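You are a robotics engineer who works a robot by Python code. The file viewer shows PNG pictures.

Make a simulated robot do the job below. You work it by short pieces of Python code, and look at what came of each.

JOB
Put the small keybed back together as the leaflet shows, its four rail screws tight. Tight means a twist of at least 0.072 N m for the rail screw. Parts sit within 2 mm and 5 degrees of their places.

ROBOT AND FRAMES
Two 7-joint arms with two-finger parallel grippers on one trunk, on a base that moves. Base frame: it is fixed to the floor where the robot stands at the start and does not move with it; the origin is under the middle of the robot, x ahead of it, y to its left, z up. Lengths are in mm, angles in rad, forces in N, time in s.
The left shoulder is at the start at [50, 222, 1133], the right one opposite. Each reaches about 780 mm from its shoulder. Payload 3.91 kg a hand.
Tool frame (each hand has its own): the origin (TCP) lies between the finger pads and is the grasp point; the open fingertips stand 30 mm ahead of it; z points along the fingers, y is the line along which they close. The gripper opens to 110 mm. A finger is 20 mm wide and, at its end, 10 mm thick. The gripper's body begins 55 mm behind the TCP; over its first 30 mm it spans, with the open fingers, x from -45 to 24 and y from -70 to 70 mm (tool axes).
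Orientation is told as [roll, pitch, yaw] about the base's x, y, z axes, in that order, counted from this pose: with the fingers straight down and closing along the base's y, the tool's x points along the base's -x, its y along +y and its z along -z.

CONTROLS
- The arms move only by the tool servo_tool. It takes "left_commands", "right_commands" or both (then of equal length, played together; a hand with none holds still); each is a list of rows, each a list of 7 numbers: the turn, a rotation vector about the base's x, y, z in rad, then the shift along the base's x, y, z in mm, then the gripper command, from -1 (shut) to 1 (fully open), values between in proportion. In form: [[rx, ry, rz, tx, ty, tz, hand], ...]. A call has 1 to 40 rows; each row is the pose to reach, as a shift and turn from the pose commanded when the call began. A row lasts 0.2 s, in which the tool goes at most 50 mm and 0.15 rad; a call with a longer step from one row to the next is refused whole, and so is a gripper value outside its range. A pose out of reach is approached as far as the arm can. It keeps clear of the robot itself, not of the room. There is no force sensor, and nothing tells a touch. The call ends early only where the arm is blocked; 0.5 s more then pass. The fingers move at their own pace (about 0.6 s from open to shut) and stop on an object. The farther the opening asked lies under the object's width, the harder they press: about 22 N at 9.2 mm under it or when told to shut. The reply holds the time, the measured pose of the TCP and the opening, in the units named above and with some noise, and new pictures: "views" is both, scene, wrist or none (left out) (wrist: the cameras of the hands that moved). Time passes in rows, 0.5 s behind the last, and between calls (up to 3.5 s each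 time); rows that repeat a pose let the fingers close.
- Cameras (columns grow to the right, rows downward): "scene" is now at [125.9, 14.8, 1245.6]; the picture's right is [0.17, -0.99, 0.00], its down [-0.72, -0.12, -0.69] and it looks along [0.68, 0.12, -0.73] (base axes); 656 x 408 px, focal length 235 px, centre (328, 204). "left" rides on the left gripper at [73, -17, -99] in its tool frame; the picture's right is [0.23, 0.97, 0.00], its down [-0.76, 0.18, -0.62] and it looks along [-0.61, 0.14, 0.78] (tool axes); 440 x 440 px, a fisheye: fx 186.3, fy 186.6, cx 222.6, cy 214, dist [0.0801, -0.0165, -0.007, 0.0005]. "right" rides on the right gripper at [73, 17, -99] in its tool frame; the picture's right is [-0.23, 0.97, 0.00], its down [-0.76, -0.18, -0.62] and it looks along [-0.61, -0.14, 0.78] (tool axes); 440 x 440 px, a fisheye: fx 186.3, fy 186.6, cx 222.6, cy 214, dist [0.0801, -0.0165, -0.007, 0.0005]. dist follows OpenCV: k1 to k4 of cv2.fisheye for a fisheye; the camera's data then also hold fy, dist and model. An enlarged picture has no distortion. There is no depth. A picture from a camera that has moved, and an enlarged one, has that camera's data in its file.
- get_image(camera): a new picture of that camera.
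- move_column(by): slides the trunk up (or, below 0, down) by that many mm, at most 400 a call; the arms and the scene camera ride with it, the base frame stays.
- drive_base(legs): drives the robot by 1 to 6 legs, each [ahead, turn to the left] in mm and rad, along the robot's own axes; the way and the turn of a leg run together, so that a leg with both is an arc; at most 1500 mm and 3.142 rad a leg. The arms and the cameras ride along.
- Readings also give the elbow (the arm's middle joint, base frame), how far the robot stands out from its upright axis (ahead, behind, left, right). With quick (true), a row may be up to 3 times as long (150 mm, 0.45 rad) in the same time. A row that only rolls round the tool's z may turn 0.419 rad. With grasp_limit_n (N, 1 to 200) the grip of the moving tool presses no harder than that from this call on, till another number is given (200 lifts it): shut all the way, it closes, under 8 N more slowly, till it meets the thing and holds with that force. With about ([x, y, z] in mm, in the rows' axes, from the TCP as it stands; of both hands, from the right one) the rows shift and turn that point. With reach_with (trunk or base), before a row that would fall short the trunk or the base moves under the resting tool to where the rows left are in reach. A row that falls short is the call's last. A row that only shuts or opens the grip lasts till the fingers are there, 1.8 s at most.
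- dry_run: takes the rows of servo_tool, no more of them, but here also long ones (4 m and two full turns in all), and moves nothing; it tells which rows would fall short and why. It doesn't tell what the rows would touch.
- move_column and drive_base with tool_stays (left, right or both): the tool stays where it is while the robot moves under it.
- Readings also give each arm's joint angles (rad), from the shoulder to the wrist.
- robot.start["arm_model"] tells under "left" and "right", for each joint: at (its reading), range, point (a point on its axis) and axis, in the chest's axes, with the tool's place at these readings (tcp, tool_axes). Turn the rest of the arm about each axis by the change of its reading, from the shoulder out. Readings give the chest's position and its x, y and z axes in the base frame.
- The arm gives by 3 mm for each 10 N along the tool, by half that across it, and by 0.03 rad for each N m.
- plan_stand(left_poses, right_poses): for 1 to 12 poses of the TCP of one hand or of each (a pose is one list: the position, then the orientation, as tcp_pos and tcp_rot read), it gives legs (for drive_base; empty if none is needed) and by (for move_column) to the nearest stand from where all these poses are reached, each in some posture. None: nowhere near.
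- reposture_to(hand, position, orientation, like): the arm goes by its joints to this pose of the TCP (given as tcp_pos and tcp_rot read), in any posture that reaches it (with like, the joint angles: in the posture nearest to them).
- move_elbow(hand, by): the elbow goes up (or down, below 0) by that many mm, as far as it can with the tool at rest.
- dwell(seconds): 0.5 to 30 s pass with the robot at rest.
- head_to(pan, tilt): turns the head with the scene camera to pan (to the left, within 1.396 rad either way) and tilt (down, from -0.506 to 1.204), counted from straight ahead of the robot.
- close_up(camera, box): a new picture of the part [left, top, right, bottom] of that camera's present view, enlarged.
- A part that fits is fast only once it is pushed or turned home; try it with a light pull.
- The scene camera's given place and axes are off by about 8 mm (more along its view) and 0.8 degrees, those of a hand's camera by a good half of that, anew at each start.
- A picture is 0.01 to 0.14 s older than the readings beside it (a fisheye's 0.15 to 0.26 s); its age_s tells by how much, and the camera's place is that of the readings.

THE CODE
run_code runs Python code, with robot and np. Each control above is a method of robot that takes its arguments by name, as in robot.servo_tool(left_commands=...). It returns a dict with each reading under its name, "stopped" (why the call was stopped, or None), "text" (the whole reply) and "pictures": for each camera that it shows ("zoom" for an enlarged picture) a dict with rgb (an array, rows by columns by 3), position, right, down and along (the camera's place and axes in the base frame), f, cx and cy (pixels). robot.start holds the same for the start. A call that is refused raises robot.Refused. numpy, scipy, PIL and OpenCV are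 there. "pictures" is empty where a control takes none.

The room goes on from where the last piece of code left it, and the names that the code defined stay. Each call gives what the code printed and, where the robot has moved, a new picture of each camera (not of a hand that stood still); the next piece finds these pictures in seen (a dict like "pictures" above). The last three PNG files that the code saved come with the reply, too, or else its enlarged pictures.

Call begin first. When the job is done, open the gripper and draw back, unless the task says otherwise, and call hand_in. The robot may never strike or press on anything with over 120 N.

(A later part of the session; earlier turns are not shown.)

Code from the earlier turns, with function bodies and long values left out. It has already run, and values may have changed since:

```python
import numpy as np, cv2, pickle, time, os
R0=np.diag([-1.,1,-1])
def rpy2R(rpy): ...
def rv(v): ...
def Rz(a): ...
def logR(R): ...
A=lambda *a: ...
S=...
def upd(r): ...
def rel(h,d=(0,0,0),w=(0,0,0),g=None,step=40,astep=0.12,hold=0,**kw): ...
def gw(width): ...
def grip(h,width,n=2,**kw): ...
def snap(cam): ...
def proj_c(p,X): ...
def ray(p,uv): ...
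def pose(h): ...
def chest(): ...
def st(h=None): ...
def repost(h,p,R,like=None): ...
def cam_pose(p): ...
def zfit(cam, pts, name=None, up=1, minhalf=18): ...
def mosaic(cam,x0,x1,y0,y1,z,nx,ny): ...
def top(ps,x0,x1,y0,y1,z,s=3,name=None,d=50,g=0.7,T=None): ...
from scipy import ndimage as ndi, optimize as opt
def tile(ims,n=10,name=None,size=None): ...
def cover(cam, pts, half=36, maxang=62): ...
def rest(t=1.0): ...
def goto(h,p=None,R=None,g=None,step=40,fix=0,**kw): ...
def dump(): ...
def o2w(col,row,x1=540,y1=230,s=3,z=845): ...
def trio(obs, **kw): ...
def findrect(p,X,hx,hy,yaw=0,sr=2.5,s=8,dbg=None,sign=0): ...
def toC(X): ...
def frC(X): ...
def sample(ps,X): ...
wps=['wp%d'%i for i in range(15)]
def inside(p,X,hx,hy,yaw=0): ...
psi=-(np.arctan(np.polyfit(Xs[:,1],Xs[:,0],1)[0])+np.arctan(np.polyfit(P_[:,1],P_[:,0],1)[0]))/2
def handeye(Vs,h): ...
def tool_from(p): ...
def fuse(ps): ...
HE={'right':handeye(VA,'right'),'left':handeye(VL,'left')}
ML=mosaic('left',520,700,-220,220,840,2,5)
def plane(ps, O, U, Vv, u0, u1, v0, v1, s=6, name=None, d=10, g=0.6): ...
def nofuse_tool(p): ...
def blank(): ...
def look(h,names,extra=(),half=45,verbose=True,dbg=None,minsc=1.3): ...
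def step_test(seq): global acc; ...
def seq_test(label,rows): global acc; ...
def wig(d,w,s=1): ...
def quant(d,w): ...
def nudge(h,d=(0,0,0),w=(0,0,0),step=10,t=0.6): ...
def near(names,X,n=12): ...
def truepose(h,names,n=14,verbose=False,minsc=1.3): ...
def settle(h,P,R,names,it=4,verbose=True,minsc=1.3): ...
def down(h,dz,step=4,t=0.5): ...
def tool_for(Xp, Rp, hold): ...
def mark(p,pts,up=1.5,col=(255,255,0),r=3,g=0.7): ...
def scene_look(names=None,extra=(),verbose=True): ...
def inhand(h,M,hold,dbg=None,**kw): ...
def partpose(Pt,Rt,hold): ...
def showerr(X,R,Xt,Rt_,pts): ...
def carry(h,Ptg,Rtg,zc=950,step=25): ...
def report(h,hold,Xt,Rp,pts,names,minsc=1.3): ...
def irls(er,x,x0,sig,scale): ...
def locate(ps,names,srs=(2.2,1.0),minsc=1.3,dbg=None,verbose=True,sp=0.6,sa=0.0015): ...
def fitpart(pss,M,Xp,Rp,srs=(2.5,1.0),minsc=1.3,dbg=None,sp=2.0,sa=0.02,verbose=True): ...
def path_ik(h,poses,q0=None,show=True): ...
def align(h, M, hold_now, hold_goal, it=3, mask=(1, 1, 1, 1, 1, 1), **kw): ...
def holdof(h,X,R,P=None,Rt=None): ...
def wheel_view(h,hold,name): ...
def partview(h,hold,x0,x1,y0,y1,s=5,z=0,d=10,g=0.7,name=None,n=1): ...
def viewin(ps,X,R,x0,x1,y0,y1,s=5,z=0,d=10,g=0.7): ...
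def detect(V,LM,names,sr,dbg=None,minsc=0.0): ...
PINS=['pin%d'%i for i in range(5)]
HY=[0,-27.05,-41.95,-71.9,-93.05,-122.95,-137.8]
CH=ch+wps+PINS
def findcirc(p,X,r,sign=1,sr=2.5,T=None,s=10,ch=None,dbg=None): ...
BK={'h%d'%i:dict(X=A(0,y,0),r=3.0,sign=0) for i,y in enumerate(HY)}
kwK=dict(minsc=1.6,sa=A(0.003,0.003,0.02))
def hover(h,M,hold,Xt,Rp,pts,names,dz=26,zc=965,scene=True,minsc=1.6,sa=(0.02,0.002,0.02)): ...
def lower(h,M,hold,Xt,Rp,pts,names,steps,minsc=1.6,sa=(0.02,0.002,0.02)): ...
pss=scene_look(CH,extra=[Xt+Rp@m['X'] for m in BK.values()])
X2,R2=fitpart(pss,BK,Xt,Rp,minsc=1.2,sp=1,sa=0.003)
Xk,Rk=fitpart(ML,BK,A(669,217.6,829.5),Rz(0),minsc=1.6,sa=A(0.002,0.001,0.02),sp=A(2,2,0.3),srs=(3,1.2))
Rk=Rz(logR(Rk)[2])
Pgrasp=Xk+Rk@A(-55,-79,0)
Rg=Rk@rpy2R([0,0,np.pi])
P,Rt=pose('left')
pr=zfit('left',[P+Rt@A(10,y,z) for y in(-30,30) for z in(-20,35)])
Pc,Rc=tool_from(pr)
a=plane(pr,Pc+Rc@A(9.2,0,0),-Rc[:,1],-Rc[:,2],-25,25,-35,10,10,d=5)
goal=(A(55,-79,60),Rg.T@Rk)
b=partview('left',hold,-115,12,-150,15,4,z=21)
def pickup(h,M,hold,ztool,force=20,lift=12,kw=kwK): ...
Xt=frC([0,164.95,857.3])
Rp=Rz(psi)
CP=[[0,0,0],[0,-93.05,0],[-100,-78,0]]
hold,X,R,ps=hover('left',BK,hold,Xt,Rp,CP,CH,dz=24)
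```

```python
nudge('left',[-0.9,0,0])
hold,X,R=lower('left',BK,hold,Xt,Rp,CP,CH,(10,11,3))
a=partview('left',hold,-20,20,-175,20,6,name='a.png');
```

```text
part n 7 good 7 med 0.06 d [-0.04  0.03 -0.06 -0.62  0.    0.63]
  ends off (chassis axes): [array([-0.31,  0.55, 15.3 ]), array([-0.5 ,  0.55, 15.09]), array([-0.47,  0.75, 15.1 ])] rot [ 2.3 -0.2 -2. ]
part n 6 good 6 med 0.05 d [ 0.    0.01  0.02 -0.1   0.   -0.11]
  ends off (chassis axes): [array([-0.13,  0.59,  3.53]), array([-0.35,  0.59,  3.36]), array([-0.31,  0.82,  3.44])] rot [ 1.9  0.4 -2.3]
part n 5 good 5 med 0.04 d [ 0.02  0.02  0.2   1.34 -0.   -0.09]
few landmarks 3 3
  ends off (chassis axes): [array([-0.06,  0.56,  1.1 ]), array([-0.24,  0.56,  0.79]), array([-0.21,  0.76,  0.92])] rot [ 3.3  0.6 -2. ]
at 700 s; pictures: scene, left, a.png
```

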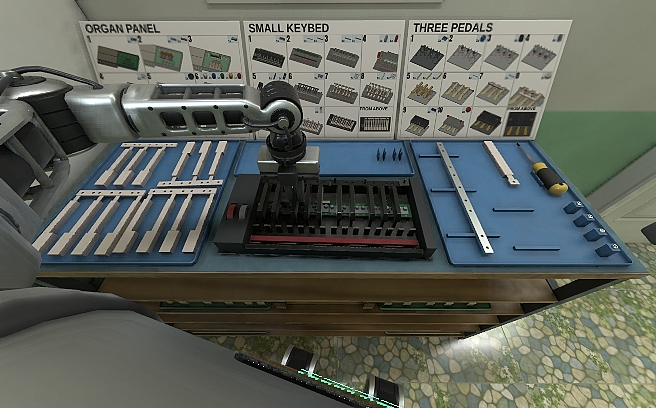

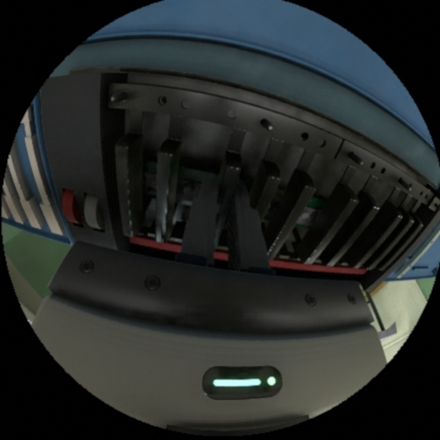

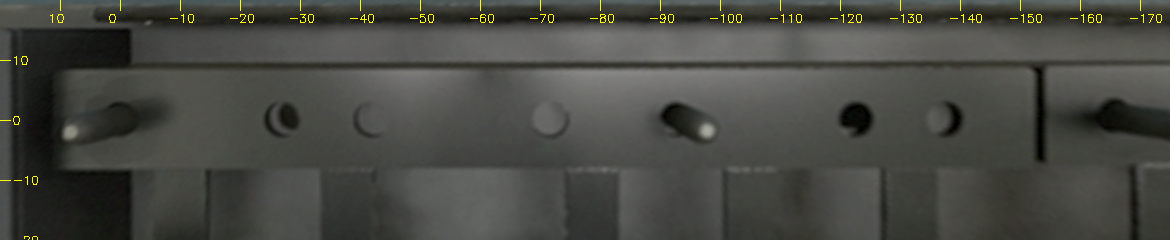

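```python
down('left',1); grip('left',16,n=3); rest(0.5); rel('left',[0,0,35],step=5); rel('left',[0,0,50],g=1); goto('left',[480,340,980],rpy2R([0,0,np.pi-0.3])); rest()
pss=scene_look(CH,extra=[Xt+Rp@m['X'] for m in BK.values()]); X2,R2=fitpart(pss,BK,Xt,Rp,minsc=1.2,sp=1,sa=0.003); showerr(X2,R2,Xt,Rp,CP)
VWk=[]
for p_,rpy in [([480,340,980],[0,0,np.pi-0.3]),([520,440,980],[0,0,np.pi-0.5]),([520,400,980],[0,0,1.3]),([520,430,980],[0,0,0.2])]:
    goto('left',p_,rpy2R(rpy)); rest(); st('left')
    ps=mosaic('left',325,700,255,615,840,4,4); fuse(ps); VWk.append(ps); print(cam_pose(ps[0])[0])
tile([top(ps,320,705,250,620,842,1.75,d=50,g=1) for ps in VWk],2,'a.png');
```

```text
locate scene n 20 good 20 med 0.08 d [ 0.7  0.2 -0.2 -0.4 -0.3  0.2]
part n 7 good 7 med 0.06 d [-0.3  -0.74 -0.14 -2.16  0.08  2.21]
  ends off (chassis axes): [array([-0.28, -0.75, -0.14]), array([-0.07, -0.75,  0.06]), array([-0.1 , -0.98,  0.03])] rot [-2.2  0.1  2.2]
left [480.1 340.6 980. ] [ 0.    -0.003  2.842] w 110.1 q [ 1.4   1.56 -1.37  1.81 -1.57  1.6   0.25] elb [ 225.  473. 1161.]
[ 553.62   334.818 1071.151]
left [519.6 439.3 978.3] [-0.002  0.     2.641] w 110.1 q [ 1.37  1.53 -1.34  1.41 -1.58  1.6  -0.32] elb [ 234.  473. 1157.]
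[ 590.028  418.658 1070.474]
left [520.8 398.9 980.9] [0.004 0.004 1.301] w 110.1 q [ 1.32  1.5  -1.28  1.5  -1.59  1.62 -1.54] elb [ 240.  466. 1158.]
[ 517.933  326.137 1072.664]
left [519.7 430.  981.3] [-0.005  0.     0.198] w 110.1 q [ 1.28  1.52 -1.24  1.43 -1.59  1.61 -2.74] elb [ 235.  470. 1158.]
[ 452.642  401.185 1072.544]
at 718 s; pictures: scene, left, a.png
```

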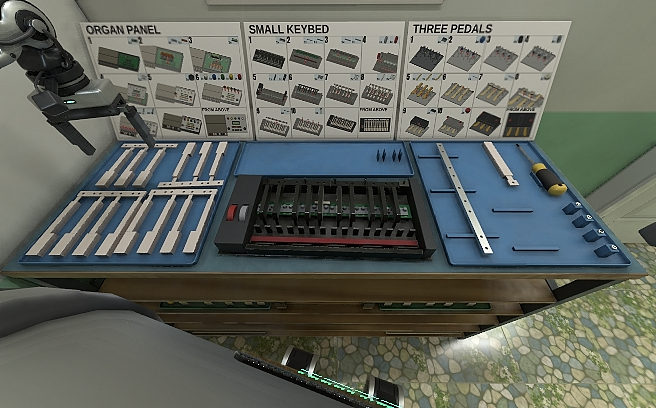

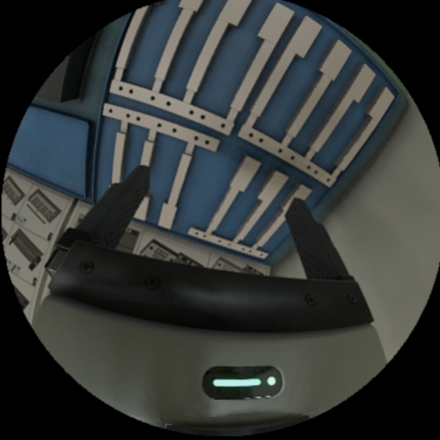

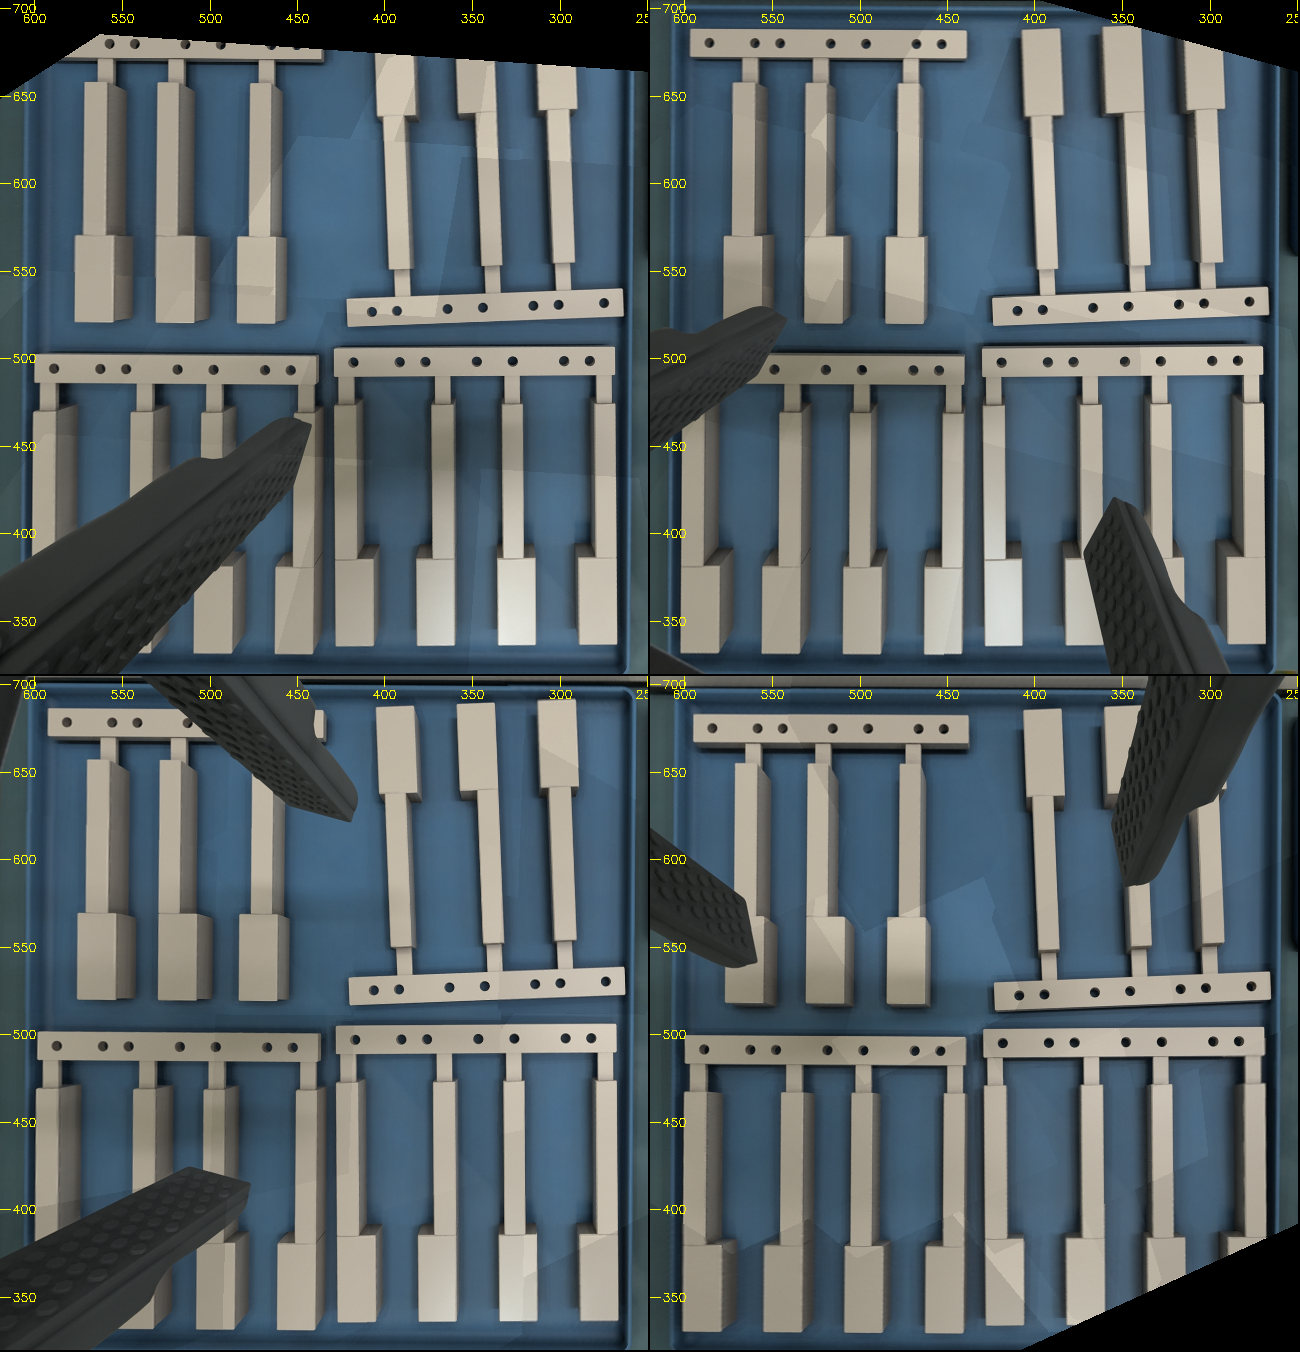

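```python
WK={'h%d'%i:dict(X=A(0,y,0),r=3.0,sign=0) for i,y in enumerate(HY)}
WC={}
for n,(X0,yaw) in {'T1':(A(683,590,833.5),0),'T2':(A(531.5,273,833.5),np.pi+0.035),'F1':(A(493,592,837.5),0),'F2':(A(497,418.5,837.5),0)}.items():
    WC[n]=fitpart(VWk,WK,X0,Rz(yaw),minsc=2.0,sa=A(0.005,0.001,0.02),srs=(5,1.5)); print(n,WC[n][0],logR(WC[n][1]))
a=viewin(VWk[1],*WC['T1'],-170,15,-160,20,3.5,z=8,g=1); b=viewin(VWk[0],*WC['F2'],-170,15,-160,20,3.5,z=4,g=1); tile([a,b],2,'a.png')
X,R=WC['T1']; c=plane(VWk[0],X+R@A(0,-59.3-22.3,0),-R[:,0],R[:,2],-15,170,-20,15,7,d=5,g=1)
X,R=WC['F2']; d_=plane(VWk[1],X+R@A(0,-82.5,0),-R[:,0],R[:,2],-15,170,-20,15,7,d=5,g=1); tile([c,d_],1,'b.png');
```

```text
part n 19 good 7 med 0.46 d [ 1.58  2.22 -0.94 -2.54  0.   -8.69]
T1 [684.58  592.223 832.561] [-0.003  0.    -0.009]
part n 28 good 12 med 0.34 d [-0.87 -1.17 -0.14  1.19  0.    5.22]
T2 [530.631 271.825 833.365] [ 0.     0.002 -3.101]
part n 26 good 7 med 0.54 d [  0.03   1.22  -0.49  -3.01   0.   -11.32]
F1 [493.027 593.22  837.01 ] [-0.003  0.    -0.011]
part n 28 good 11 med 0.41 d [-0.9   0.59  0.27  1.93  0.    7.57]
F2 [496.096 419.09  837.771] [0.002 0.    0.008]
at 718 s; pictures: a.png, b.png
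```

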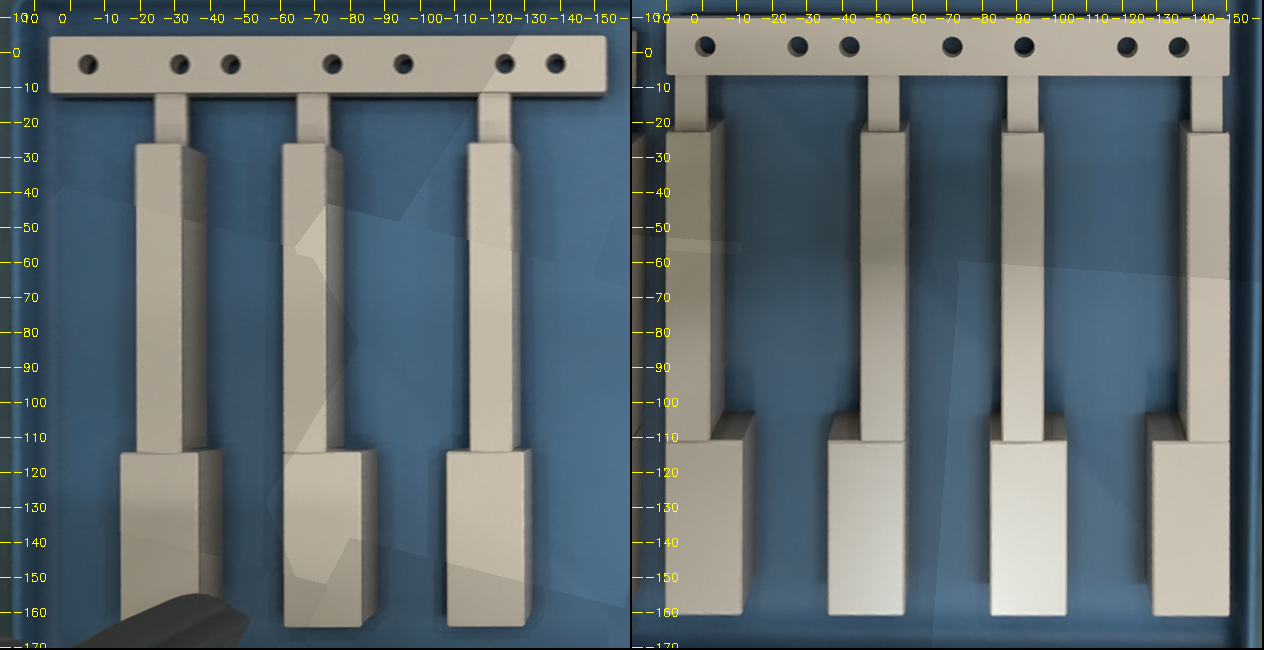

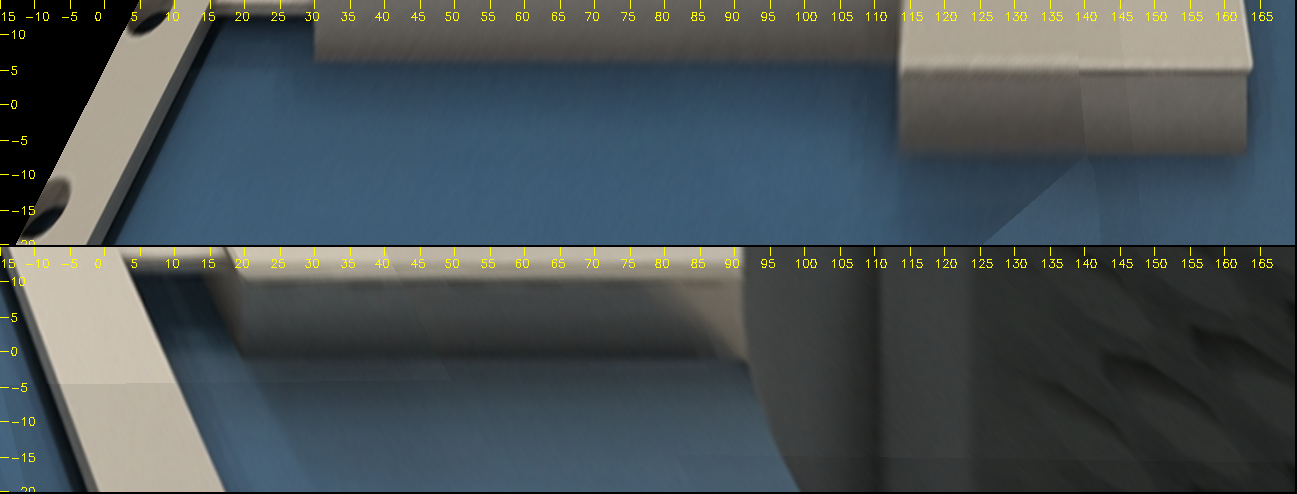

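```python
GW=A(-128,-70.65,0)
WG={n:dict(m,X=m['X']-GW) for n,m in WK.items()}
WPTS=[list(A(0,0,0)-GW),list(A(0,-137.8,0)-GW),[-37,47,0],[-37,-47,0]]
kwR=dict(minsc=2.0,sa=A(0.003,0.002,0.02))
kwH=dict(minsc=2.0,sp=A(1,1,0.15),sa=A(0.02,0.03,0.02))
def go_over(h,name,zc=960,opening=30,ztool=50):
    X0,R_=WC[name]; R_=Rz(logR(R_)[2]); Xg=X0+R_@GW; Rg=R_@rpy2R([0,0,np.pi])
    grip(h,opening,n=1); carry(h,Xg+A(0,0,ztool),Rg,zc=zc); st(h)
    goal=(A(0,0,ztool),Rg.T@R_)
    return align(h,WG,holdof(h,Xg,R_),goal,mask=(1,1,0,1,1,1),srs=(3.5,1.2),**kwR)
hold,ps=go_over('left','T1'); print(hold[0])
partview('left',hold,-45,140,-85,85,3.5,z=4,name='a.png',g=1,n=2);
```

```text
left [556.8 523.5 881.5] [-0.002  0.001  3.13 ] w 30.1 q [ 1.04  1.29 -1.16  0.78 -1.61  1.4  -0.24] elb [ 285.  435. 1118.]
part n 4 good 4 med 0.06 d [ 0.99  0.03  1.07 -0.5  -0.13  0.91]
 err [-0.12  0.76 -0.  ] [ 2.5 -0.9 -3.6]
 err [-0.12 -0.87 -0.  ] [ 2.9 -0.9 -3.8]
 err [-0.1   0.09 -0.  ] [ 3.2 -0.9 -3.5]
[ 0.058  0.242 48.047]
at 730 s; pictures: scene, left, a.png
```

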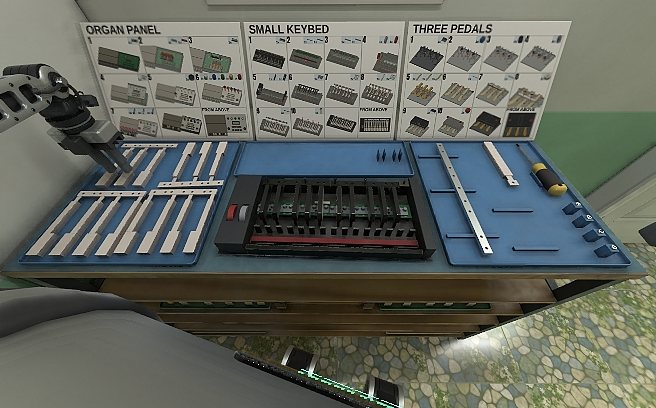

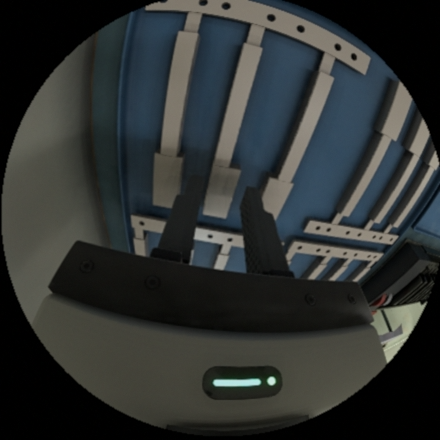

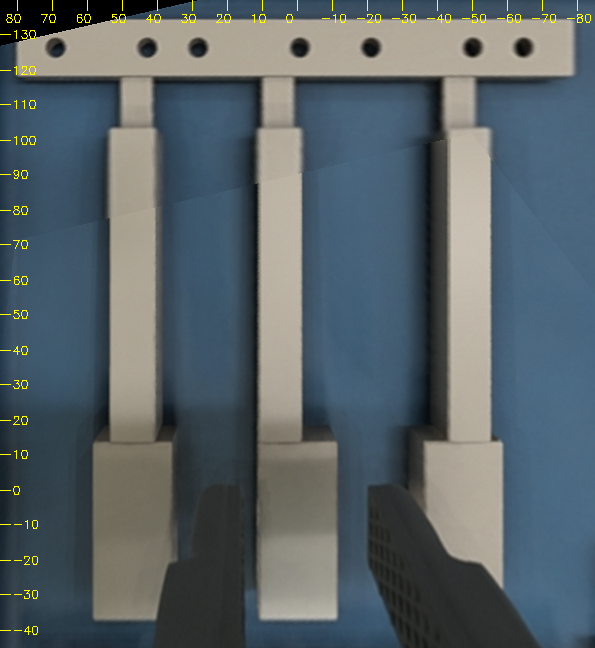

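```python
lib26=r'''
def rect_edges(x0,x1,y0,y1,z,which='lrfb'):
    E=[]
    if 'l' in which: E.append((A(x0,y1,z),A(x1,y1,z),A(0,1,0)))
    if 'r' in which: E.append((A(x0,y0,z),A(x1,y0,z),A(0,-1,0)))
    if 'f' in which: E.append((A(x0,y0,z),A(x0,y1,z),A(-1,0,0)))
    if 'b' in which: E.append((A(x1,y0,z),A(x1,y1,z),A(1,0,0)))
    return E
def edge_pts(E,ds=7,m=2.5):
    out=[]
    for p0,p1,n in E:
        L=np.linalg.norm(p1-p0); t=(p1-p0)/L; k=max(2,int((L-2*m)/ds)+1)
        for s_ in np.linspace(m,L-m,k): out.append((p0+t*s_,t,n))
    return out
def find_edges(pss,pts,X,R,sr,sil=True,ming=1.0,pol=1):
    O=[]; u=np.arange(-sr-.8,sr+.81,0.1); v=np.linspace(-1.5,1.5,9)
    for ps in pss:
        o=cam_pose(ps[0])[0]; Pw=X+np.array([q[0] for q in pts])@R.T; best=np.zeros(len(pts)); bi=-np.ones(len(pts),int)
        for k,p in enumerate(ps):
            oo,Rc=cam_pose(p); Xc=(Pw-oo)@Rc; uv=proj_c(p,Xc); H_,W_=p['rgb'].shape[:2]
            mg=np.minimum(np.minimum(uv[:,0],W_-uv[:,0]),np.minimum(uv[:,1],H_-uv[:,1])); need=(sr+2.5)*p['f']*np.linalg.norm(Xc,axis=1)/np.maximum(Xc[:,2],1)**2
            ok=(mg>need)&(Xc[:,2]>5)&(p['f']>best); best[ok]=p['f']; bi[ok]=k
        for i,(q,t,n) in enumerate(pts):
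            if bi[i]<0: continue
            p=ps[bi[i]]; nw=R@n; tw=R@t
            if sil and nw@(o-Pw[i])>0: continue
            im=sample(p,Pw[i]+u[None,:,None]*nw+v[:,None,None]*tw); pr=np.sqrt(im[...,0].astype(float)+4).mean(0)
            g=-pol*ndi.gaussian_filter1d(pr,1.5,order=1)*10; j=8+np.argmax(g[8:-8])
            if g[j]<ming or j in(8,len(u)-9): continue
            d=0.5*(g[j-1]-g[j+1])/(g[j-1]-2*g[j]+g[j+1]); Y=Pw[i]+(u[j]+0.1*d)*nw; dr=(Y-o)/np.linalg.norm(Y-o)
            O.append((q,t,o,dr,g[j],n))
    return O
def fitpart(pss,M,Xp,Rp,srs=(2.5,1.0),minsc=1.3,dbg=None,sp=2.0,sa=0.02,verbose=True,sil=True):
    if isinstance(pss[0],dict): pss=[pss]
    x=np.zeros(6); Xp=np.asarray(Xp,float); e=np.zeros(0); EP=M.get('_edges'); M={n:m for n,m in M.items() if n!='_edges'}; nc=0
    for sr in srs:
        Rn=rv(x[3:])@Rp; yaw=np.arctan2(Rn[1,0],Rn[0,0])
        L={n:dict(m,X=Xp+x[:3]+Rn@m['X'],yaw=yaw) for n,m in M.items()}
        O=detect(pss,L,list(L),sr,dbg if sr==srs[-1] else None,minsc); nc=len(O)
        OE=find_edges(pss,EP,Xp+x[:3],Rn,sr,sil) if EP else []
        if not O and not OE: print('nothing found'); break
        if O:
            Xm=np.array([M[o[1]]['X'] for o in O])@Rp.T; rr=[ray(o[2],o[3]) for o in O]; o0=np.array([q[0] for q in rr]); d=np.array([q[1] for q in rr])
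        if OE:
            Em,Et,Eo,Ed=[np.array([q[k] for q in OE]) for k in range(4)]; Em=Em@Rp.T; En=np.cross(Et@Rn.T,Ed); En/=np.linalg.norm(En,axis=1)[:,None]
        def er(x):
            out=[]; Rx_=rv(x[3:])
            if O: e=Xp+x[:3]+Xm@Rx_.T-o0; out.append(e-d*(e*d).sum(1)[:,None])
            if OE: out.append(0.6*En*((Xp+x[:3]+Em@Rx_.T-Eo)*En).sum(1)[:,None])
            return np.concatenate(out)
        x=irls(er,x,np.zeros(6),np.r_[np.ones(3)*sp,np.ones(3)*sa],A(1,1,1,.01,.01,.01))
        e=np.linalg.norm(er(x),axis=1)
    if verbose: print('part n',nc,'+',len(e)-nc,'good',int((e<0.25).sum()),'med',np.median(e).round(2) if len(e) else None,'d',(x*A(1,1,1,1e3,1e3,1e3)).round(2))
    return Xp+x[:3],rv(x[3:])@Rp
def mpts(M): return [m['X'] for n,m in M.items() if n!='_edges']+[q[0] for q in M.get('_edges',[])]
def inhand(h,M,hold,dbg=None,**kw):
    p=snap(h); Pt,Rt=tool_from(p); Xp=Pt+Rt@hold[0]; Rp=Rt@hold[1]
    o,R=cam_pose(p); pts=[]
    for q in mpts(M):
        X=Xp+Rp@q; dt=(X-o)@Rt
        if -dt[0]/dt[2]<1.1: pts.append(X)
    ps=cover(h,pts,half=48 if '_edges' in M else 40,maxang=66); Pt,Rt=tool_from(ps[0])
    X,R=fitpart(ps,M,Xp,Rp,dbg=dbg,**kw); return (Rt.T@(X-Pt),Rt.T@R),ps
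def edge_offsets(pss,E,X,R,sr=1.5,sil=True):
    for e in E:
        O=find_edges(pss,edge_pts([e]),X,R,sr,sil)
        if O:
            v=[]
            for q,t,o,dr,g,n in O:
                oc=(o-X)@R; dc=dr@R; Y=oc+dc*(q[2]-oc[2])/dc[2]; v.append((Y-q)@n)
            print(e[0].round(1),e[2],len(v),np.median(v).round(2))
'''
open('/workdir/lib26.py','w').write(lib26); exec(lib26)
ET=[]
for y0,y1 in((40.7,53.3),(-1.4,11.1),(-55.3,-43.0)): ET+=rect_edges(13.8,103.7,y0,y1,4,'lrb')
for yc in(47.1,0,-47.1): ET+=rect_edges(-37,13.8,yc-11.15,yc+11.15,4,'lrf')
MT=dict(WG); MT['_edges']=edge_pts(ET)
p=snap('left'); P,Rt=tool_from(p); X,R=partpose(P,Rt,hold); ps=cover('left',[X+R@q for q in mpts(MT)],48,66)
X,R=fitpart(ps,WG,X,R,**kwR); edge_offsets([ps],ET,X,R,sil=False); blank()
```

```text
part n 4 + 0 good 4 med 0.06 d [ 0.01 -0.04 -0.03 -0.38  0.01  0.39]
[13.8 53.3  4. ] [0. 1. 0.] 13 0.38
[13.8 40.7  4. ] [ 0. -1.  0.] 13 0.14
[103.7  40.7   4. ] [1. 0. 0.] 2 -0.33
[13.8 11.1  4. ] [0. 1. 0.] 13 0.23
[13.8 -1.4  4. ] [ 0. -1.  0.] 13 -0.02
[103.7  -1.4   4. ] [1. 0. 0.] 2 -0.29
[ 13.8 -43.    4. ] [0. 1. 0.] 13 0.05
[ 13.8 -55.3   4. ] [ 0. -1.  0.] 13 0.07
[103.7 -55.3   4. ] [1. 0. 0.] 2 -0.49
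[-37.   58.2   4. ] [0. 1. 0.] 7 0.14
[-37.  36.   4.] [ 0. -1.  0.] 3 0.12
[-37.  36.   4.] [-1.  0.  0.] 2 0.33
[-37.   11.2   4. ] [0. 1. 0.] 7 0.21
[-37.  -11.2   4. ] [ 0. -1.  0.] 7 0.38
[-37.  -11.2   4. ] [-1.  0.  0.] 3 0.24
[-37. -36.   4.] [0. 1. 0.] 4 -0.27
[-37.  -58.2   4. ] [ 0. -1.  0.] 6 0.51
at 730 s; pictures: none, as the robot has not moved
```

```python
ET=[]
for y0,y1 in((40.55,53.6),(-1.4,11.3),(-55.4,-42.95)): ET+=rect_edges(13.8,103.4,y0,y1,4,'lrb')
for yc in(47.1,0,-47.2): ET+=rect_edges(-37.25,13.8,yc-11.35,yc+11.35,4,'lrf')
MT=dict(WG); MT['_edges']=edge_pts(ET)
def pickup(h,M,hold,ztool,force=200,lift=12):
    dz=round(hold[0][2]-ztool); down(h,dz,step=3); hold=(hold[0]-A(0,0,dz),hold[1]); hold,ps=inhand(h,M,hold,**kwR); print(hold[0],logR(R0.T@Rz(np.pi)@hold[1])*1e3)
    return hold
def clamp(h,M,hold,force=200,lift=12):
    grip(h,0,n=1,grasp_limit_n=12); grip(h,0,n=2,grasp_limit_n=force); rest(); st(h)
    rel(h,[0,0,lift],step=2); rest()
    hold,ps=inhand(h,M,hold,**kwH); print(hold[0],logR(R0.T@Rz(np.pi)@hold[1])*1e3); return hold
hold=pickup('left',MT,hold,23.5); hold=clamp('left',MT,hold)
rest(3); hold,ps=inhand('left',MT,hold,**kwH); print(hold[0],logR(R0.T@Rz(np.pi)@hold[1])*1e3)
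zfit('scene',[[510,430,825],[700,610,880]],'a.png',1.3);
```

```text
part n 4 + 70 good 73 med 0.03 d [-0.57  0.25  0.24 -1.07  0.37  1.3 ]
[-0.52   0.003 22.81 ] [-4.249  1.242  4.785]
left [556.5 522.5 855.9] [-0.002  0.003  3.14 ] w 21.7 q [ 1.    1.25 -1.16  0.73 -1.58  1.35 -0.26] elb [ 286.  433. 1108.]
part n 4 + 71 good 73 med 0.03 d [ 0.05  0.07 -0.03 -0.18  1.75 -9.04]
[-0.469 -0.069 22.844] [-4.452  3.003 -4.251]
part n 4 + 71 good 73 med 0.03 d [-0.03 -0.01 -0.04  1.71 -0.56  0.54]
[-0.496 -0.059 22.883] [-2.738  2.446 -3.715]
at 740 s; pictures: scene, left, a.png
```

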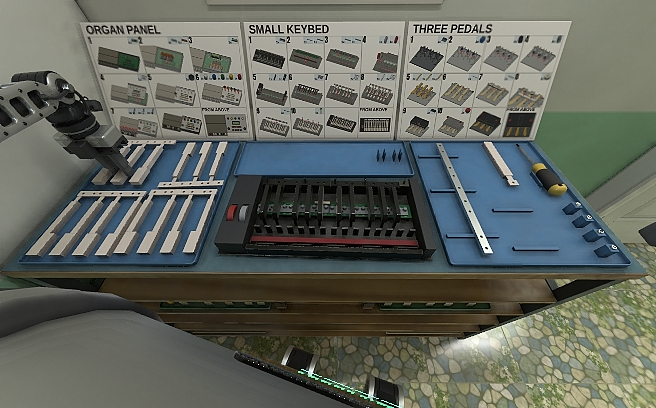

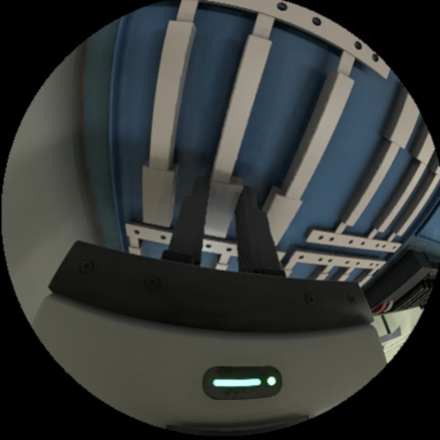

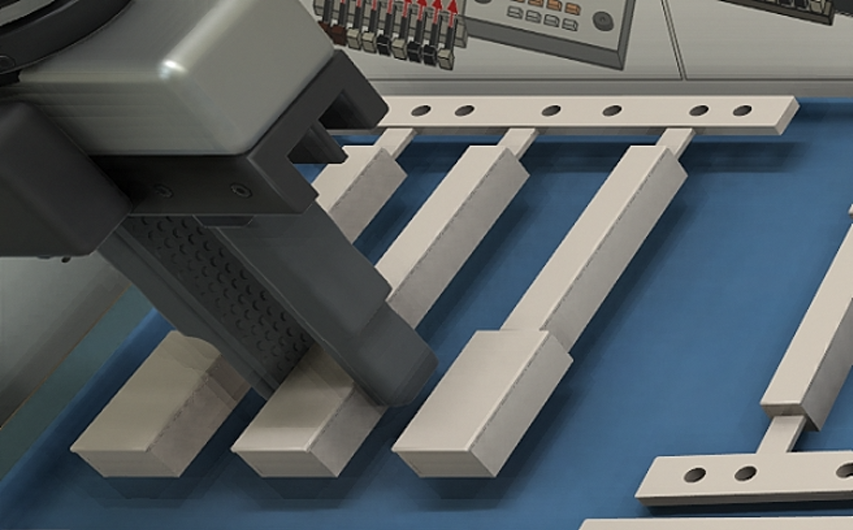

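```python
lib27=r'''
def hover(h,M,hold,Xt,Rp,pts,names,dz=30,zc=965,scene=True,kw=None):
    Ptg,Rtg=tool_for(Xt+A(0,0,dz+10),Rp,hold); carry(h,Ptg,Rtg,zc=zc); st(h)
    hold,_=inhand(h,M,hold,**kw); Ptg,Rtg=tool_for(Xt+A(0,0,dz+10),Rp,hold)
    settle(h,Ptg,Rtg,names,it=1); down(h,10); Ptg,Rtg=tool_for(Xt+A(0,0,dz),Rp,hold)
    Pt,Rt,ps=settle(h,Ptg,Rtg,names); X,R=partpose(Pt,Rt,hold); showerr(X,R,Xt,Rp,pts)
    pss=scenefit(M,X,R,Xt,Rp,pts,names) if scene else None
    return hold,X,R,pss
def scenefit(M,X,R,Xt,Rp,pts,names,sp=0.5,sa=0.003):
    pss=scene_look(names,extra=[X+R@q for q in mpts(M)])
    X2,R2=fitpart(pss,M,X,R,minsc=1.6,sp=sp,sa=sa,srs=(1.8,1.0)); showerr(X2,R2,Xt,Rp,pts); S['fit']=(X2,R2); return pss
def lower(h,M,hold,Xt,Rp,pts,names,steps,kw=None):
    for dz in steps:
        down(h,dz,step=1.5); hold,_=inhand(h,M,hold,srs=(1.5,0.8),**kw); X,R,ps=report(h,hold,Xt,Rp,pts,names)
    return hold,X,R
'''
open('/workdir/lib27.py','w').write(lib27); exec(lib27)
CH=wps+PINS
Xt=frC(A(0,-0.3,861.4)+GW); Rp=Rz(psi)
hold,X,R,pss=hover('left',MT,hold,Xt,Rp,WPTS,CH,dz=29,kw=kwH)
partview('left',hold,-45,140,-85,85,4,z=4,name='a.png',g=0.7,n=2);
```

```text
left [377.  -91.2 921.8] [-0.001  0.001  3.108] w 21.4 q [ 1.32  0.36 -1.46  1.81 -1.8   1.65  1.7 ] elb [ 404.  197. 1095.]
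part n 4 + 67 good 69 med 0.03 d [ 0.02 -0.04  0.04  1.21  0.57  1.05]
 err [ 2.13  2.26 -1.3 ] [-1.3  0.6 -1.6]
 err [-0.1  -0.74 -0.65] [-0.9 -0.6 -1.9]
 err [-0.04 -0.77 -0.04] [-0.8  0.3 -1.6]
 err [-0.08  0.33 -0.14] [-0.6  0.2 -1.5]
  ends off (chassis axes): [array([ 0.01,  0.12, 28.8 ]), array([-0.2 ,  0.12, 28.88]), array([-0.03,  0.37, 28.84]), array([-0.17,  0.37, 28.89])] rot [-0.6  0.2 -1.5]
locate scene n 14 good 13 med 0.07 d [ 0.6 -0.  -0.4 -0.2 -0.6  0.5]
part n 1 + 33 good 31 med 0.05 d [ 0.14  0.02 -0.22  0.56  0.84  0.11]
  ends off (chassis axes): [array([ 0.14,  0.16, 28.51]), array([-0.05,  0.16, 28.52]), array([ 0.1 ,  0.39, 28.68]), array([-0.03,  0.39, 28.68])] rot [-0.   1.  -1.4]
at 753 s; pictures: scene, left, a.png
```

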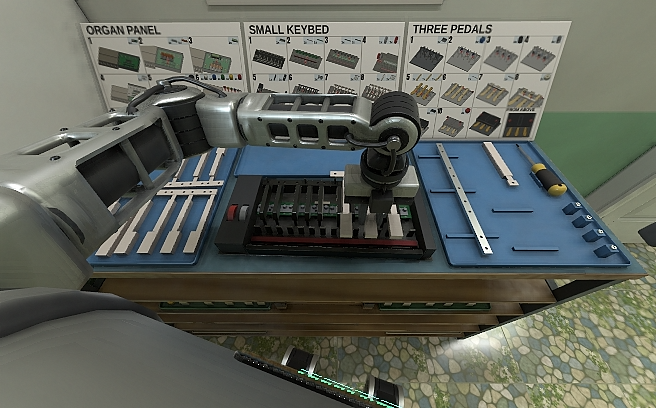

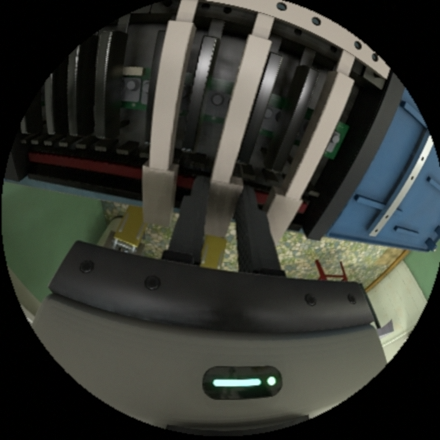

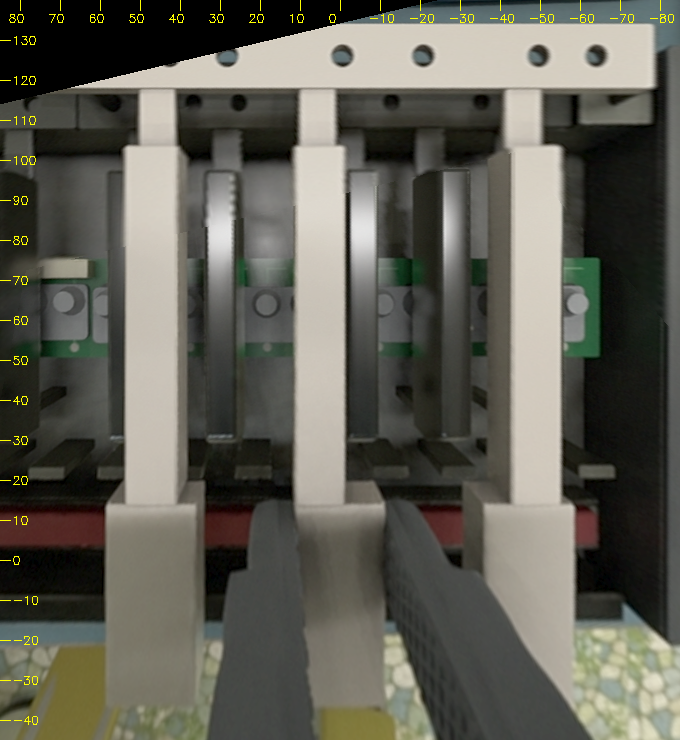

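```python
hold,X,R=lower('left',MT,hold,Xt,Rp,WPTS,CH,(11,8,6,3),kw=kwH)
partview('left',hold,-45,140,-85,85,4,z=4,name='a.png',g=0.7,n=2);
```

```text
part n 4 + 66 good 68 med 0.05 d [ 0.04  0.02  0.06 -2.11  1.24  0.07]
  ends off (chassis axes): [array([ 0.06,  0.34, 17.84]), array([-0.12,  0.34, 18.31]), array([ 0.03,  0.56, 18.19]), array([-0.09,  0.56, 18.51])] rot [-3.3  1.8 -1.3]
part n 4 + 69 good 71 med 0.04 d [-0.04 -0.02  0.04  1.49 -0.23  0.84]
  ends off (chassis axes): [array([ 0.2 ,  0.13, 10.12]), array([ 0.04,  0.13, 10.31]), array([ 0.18,  0.33, 10.39]), array([ 0.07,  0.33, 10.52])] rot [-1.3  1.5 -1.2]
part n 4 + 68 good 70 med 0.05 d [ 0.12  0.05 -0.09 -3.96  2.26 -0.54]
  ends off (chassis axes): [array([0.36, 0.07, 3.86]), array([0.17, 0.08, 4.69]), array([0.33, 0.3 , 4.54]), array([0.2, 0.3, 5.1])] rot [-5.9  3.5 -1.3]
part n 4 + 69 good 68 med 0.06 d [ 0.04 -0.02 -0.02  0.25  0.15  0.2 ]
  ends off (chassis axes): [array([0.5 , 0.13, 0.16]), array([0.3 , 0.13, 0.88]), array([0.46, 0.37, 0.89]), array([0.33, 0.38, 1.39])] rot [-5.1  3.9 -1.5]
at 760 s; pictures: scene, left, a.png
```

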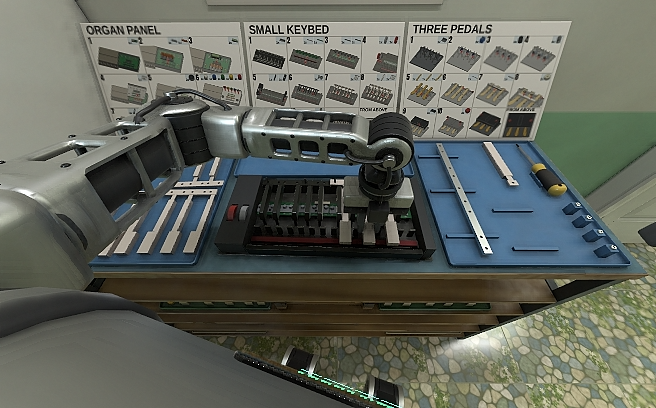

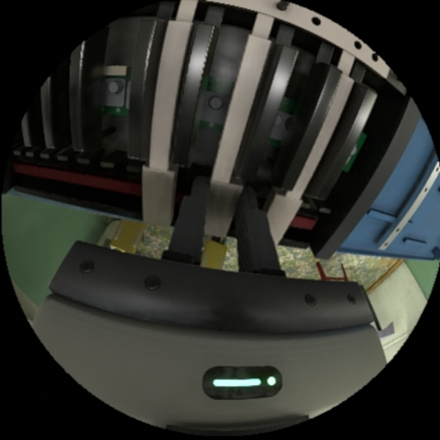

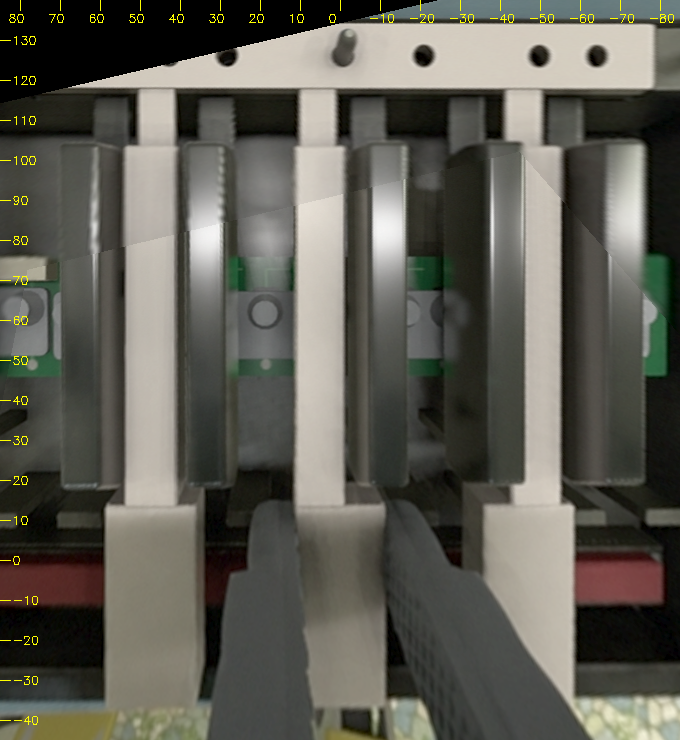

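```python
down('left',1); grip('left',28,n=3); rest(0.5); rel('left',[0,0,30],step=5)
XtR=Xt.copy()
hold,ps=go_over('left','T2'); print(hold[0])
pss=scenefit(MT,XtR,Rp,XtR,Rp,WPTS,CH,sp=1,sa=0.005); TR=S['fit']
partview('left',hold,-45,140,-85,85,3,z=4,name='a.png',g=1,n=2); zfit('scene',[frC([-180,-190,850]),frC([20,20,880])],'b.png',1.5);
```

```text
SHORT left [652.6 346.5 915.4] [-0.004 -0.001  0.042]
left [652.5 346.9 915.1] [-0.004 -0.001  0.042] w 29.7 q [ 1.44  0.92 -1.52  0.7  -1.57  1.47 -3.02] elb [ 367.  351. 1133.]
part n 7 + 0 good 7 med 0.05 d [-1.21 -1.23  0.61  0.17  0.08 -1.2 ]
 err [-2.    0.62  0.  ] [-4.1 -1.2  3. ]
 err [-0.25  0.4   0.  ] [-2.5 -1.2 13.4]
 err [-0.24  0.35  0.  ] [-1.1 -1.1 13.2]
 err [-1.06  0.16  0.  ] [-0.2 -1.2 -4.7]
[-0.683 -0.334 80.666]
locate scene n 17 good 17 med 0.06 d [ 0.6  0.1 -0.2 -0.1 -0.4  0.2]
part n 7 + 65 good 70 med 0.05 d [ 1.63  0.12 -0.75  0.49  4.93 -0.7 ]
  ends off (chassis axes): [array([ 1.68,  0.08, -1.36]), array([ 1.58,  0.08, -1.4 ]), array([ 1.66,  0.2 , -0.55]), array([ 1.6 ,  0.2 , -0.58])] rot [ 0.5  4.9 -0.7]
at 777 s; pictures: scene, left, a.png, b.png
```

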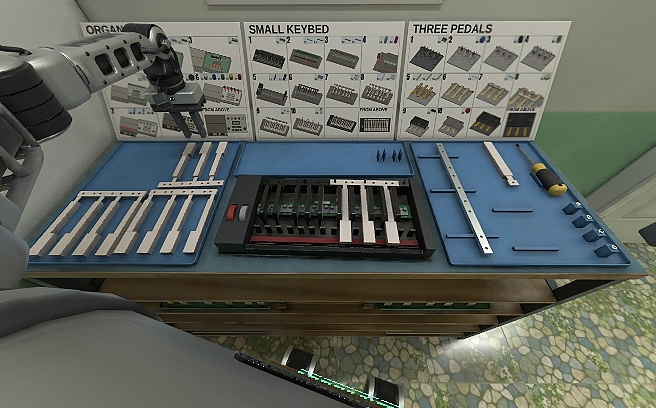

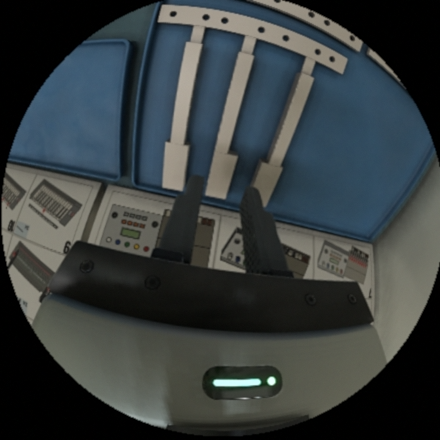

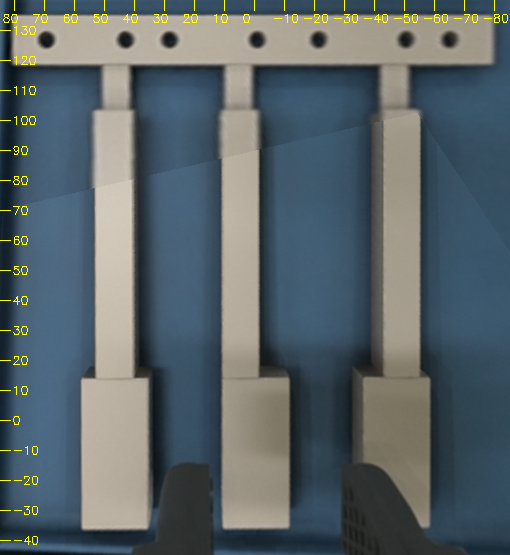

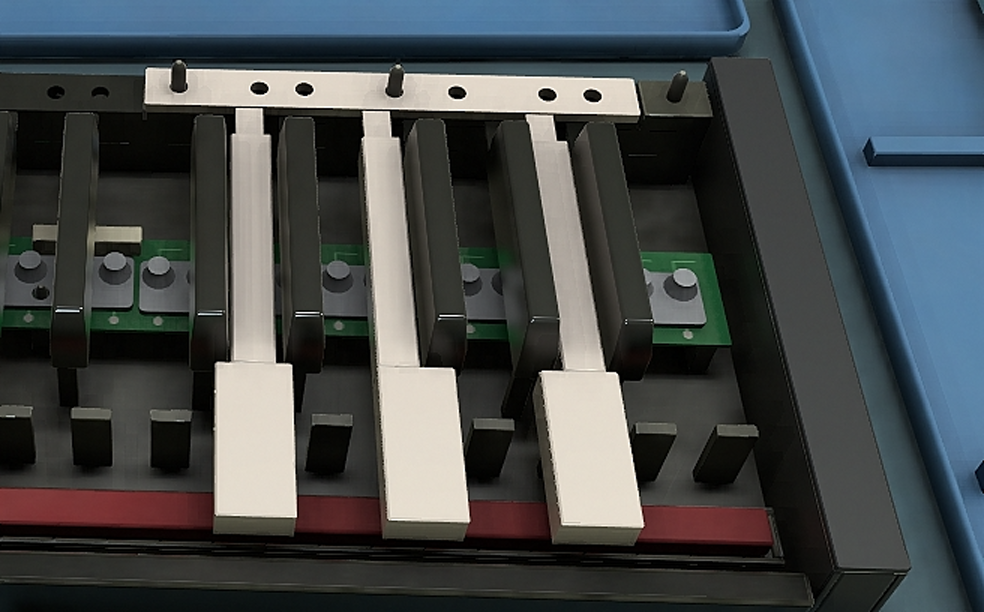

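```python
def flip(h,p,R):
    goto(h,p,R); q=np.array(S[h+'_joint angles']); q2=q.copy(); q2[4]+=np.pi if q[4]<0 else -np.pi; q2[5]=-q[5]; q2[6]+=np.pi if q[6]<0 else -np.pi
    repost(h,p,R,like=q2); st(h)
rel('left',[-60,-30,90]); flip('left',A(430,150,1100),rpy2R([0,0,0.3]))
hold,ps=go_over('left','T2'); print(hold[0]); blank()
```

```text
left [ 431.   150.8 1099.9] [-0.002  0.001  0.299] w 29.7 q [ 1.87  1.14 -1.47  2.03  1.85 -1.84  1.54] elb [ 322.  406. 1209.]
left [655.4 348.9 884.3] [0.005 0.001 0.035] w 29.7 q [ 1.41  0.87 -1.64  0.63  1.67 -1.38  0.09] elb [ 374.  341. 1131.]
part n 4 + 0 good 4 med 0.07 d [ 0.33 -0.28  0.92  0.56  0.13 -1.97]
 err [-0.63  1.69  0.  ] [ 4.4  1.1 -3.3]
 err [ 0.39 -0.31 -0.  ] [ 4.1  1.  -2.4]
[ 0.333  0.12  49.936]
at 795 s; pictures: scene, left
```

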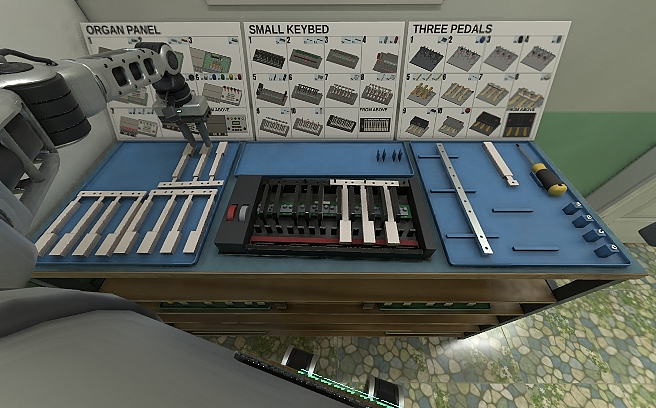

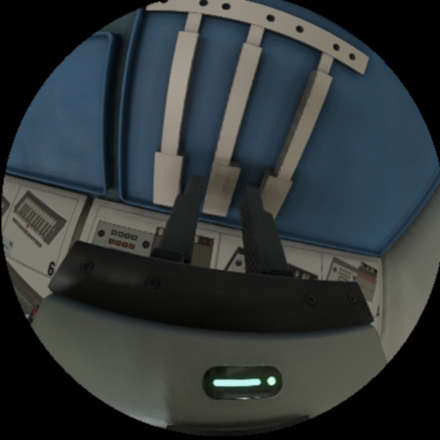

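```python
hold=pickup('left',MT,hold,23.5); hold=clamp('left',MT,hold)
rel('left',[0,0,100],step=20); goto('left',[540,230,970],step=25)
Xt=frC(A(0,164.95-0.3,861.4)+GW); Rp=Rz(psi)
hold,X,R,pss=hover('left',MT,hold,Xt,Rp,WPTS,CH,dz=29,kw=kwH,zc=970)
partview('left',hold,-45,140,-85,85,3.5,z=4,name='a.png',g=0.7,n=2);
```

```text
part n 4 + 70 good 74 med 0.03 d [ 0.16  0.63 -0.92  1.83  0.74  0.93]
[ 0.146  0.74  24.855] [2.24  0.204 3.379]
left [656.5 347.4 859.5] [0.005 0.002 0.035] w 21.4 q [ 1.35  0.83 -1.62  0.56  1.67 -1.33  0.06] elb [ 373.  331. 1114.]
part n 4 + 72 good 74 med 0.03 d [-0.07 -0.82 -0.14  0.07  0.27 -2.76]
[ 0.242 -0.081 24.995] [ 2.159 -0.057  0.616]
left [380.5  70.8 924.3] [0.003 0.001 3.101] w 21.4 q [ 1.43  0.94 -1.61  2.21  1.41 -1.5  -1.6 ] elb [ 364.  356. 1135.]
part n 4 + 69 good 69 med 0.05 d [-0.03  0.04  0.04 -1.24  0.59  0.  ]
 err [ 0.46 -0.51 -0.92] [-1.9 -4.  -2.7]
 err [ 1.49 -0.57 -0.14] [-0.8 -3.7 -3. ]
 err [1.19 0.54 0.04] [-1.  -2.9 -3. ]
 err [ 0.19 -0.6  -0.06] [-0.4 -2.8 -3.5]
  ends off (chassis axes): [array([ 0.53, -1.05, 29.29]), array([ 0.05, -1.05, 29.32]), array([ 0.45, -0.48, 28.82]), array([ 0.12, -0.48, 28.85])] rot [-0.4 -2.8 -3.5]
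locate scene n 12 good 12 med 0.06 d [ 0.4  0.  -0.4 -0.2 -0.8  0.5]
part n 2 + 37 good 35 med 0.04 d [-0.05 -0.13  0.01  1.46  0.28  0.41]
  ends off (chassis axes): [array([ 0.46, -1.13, 29.36]), array([ 0.04, -1.13, 29.19]), array([ 0.39, -0.63, 28.92]), array([ 0.1 , -0.62, 28.8 ])] rot [ 1.1 -2.6 -3. ]
at 817 s; pictures: scene, left, a.png
```

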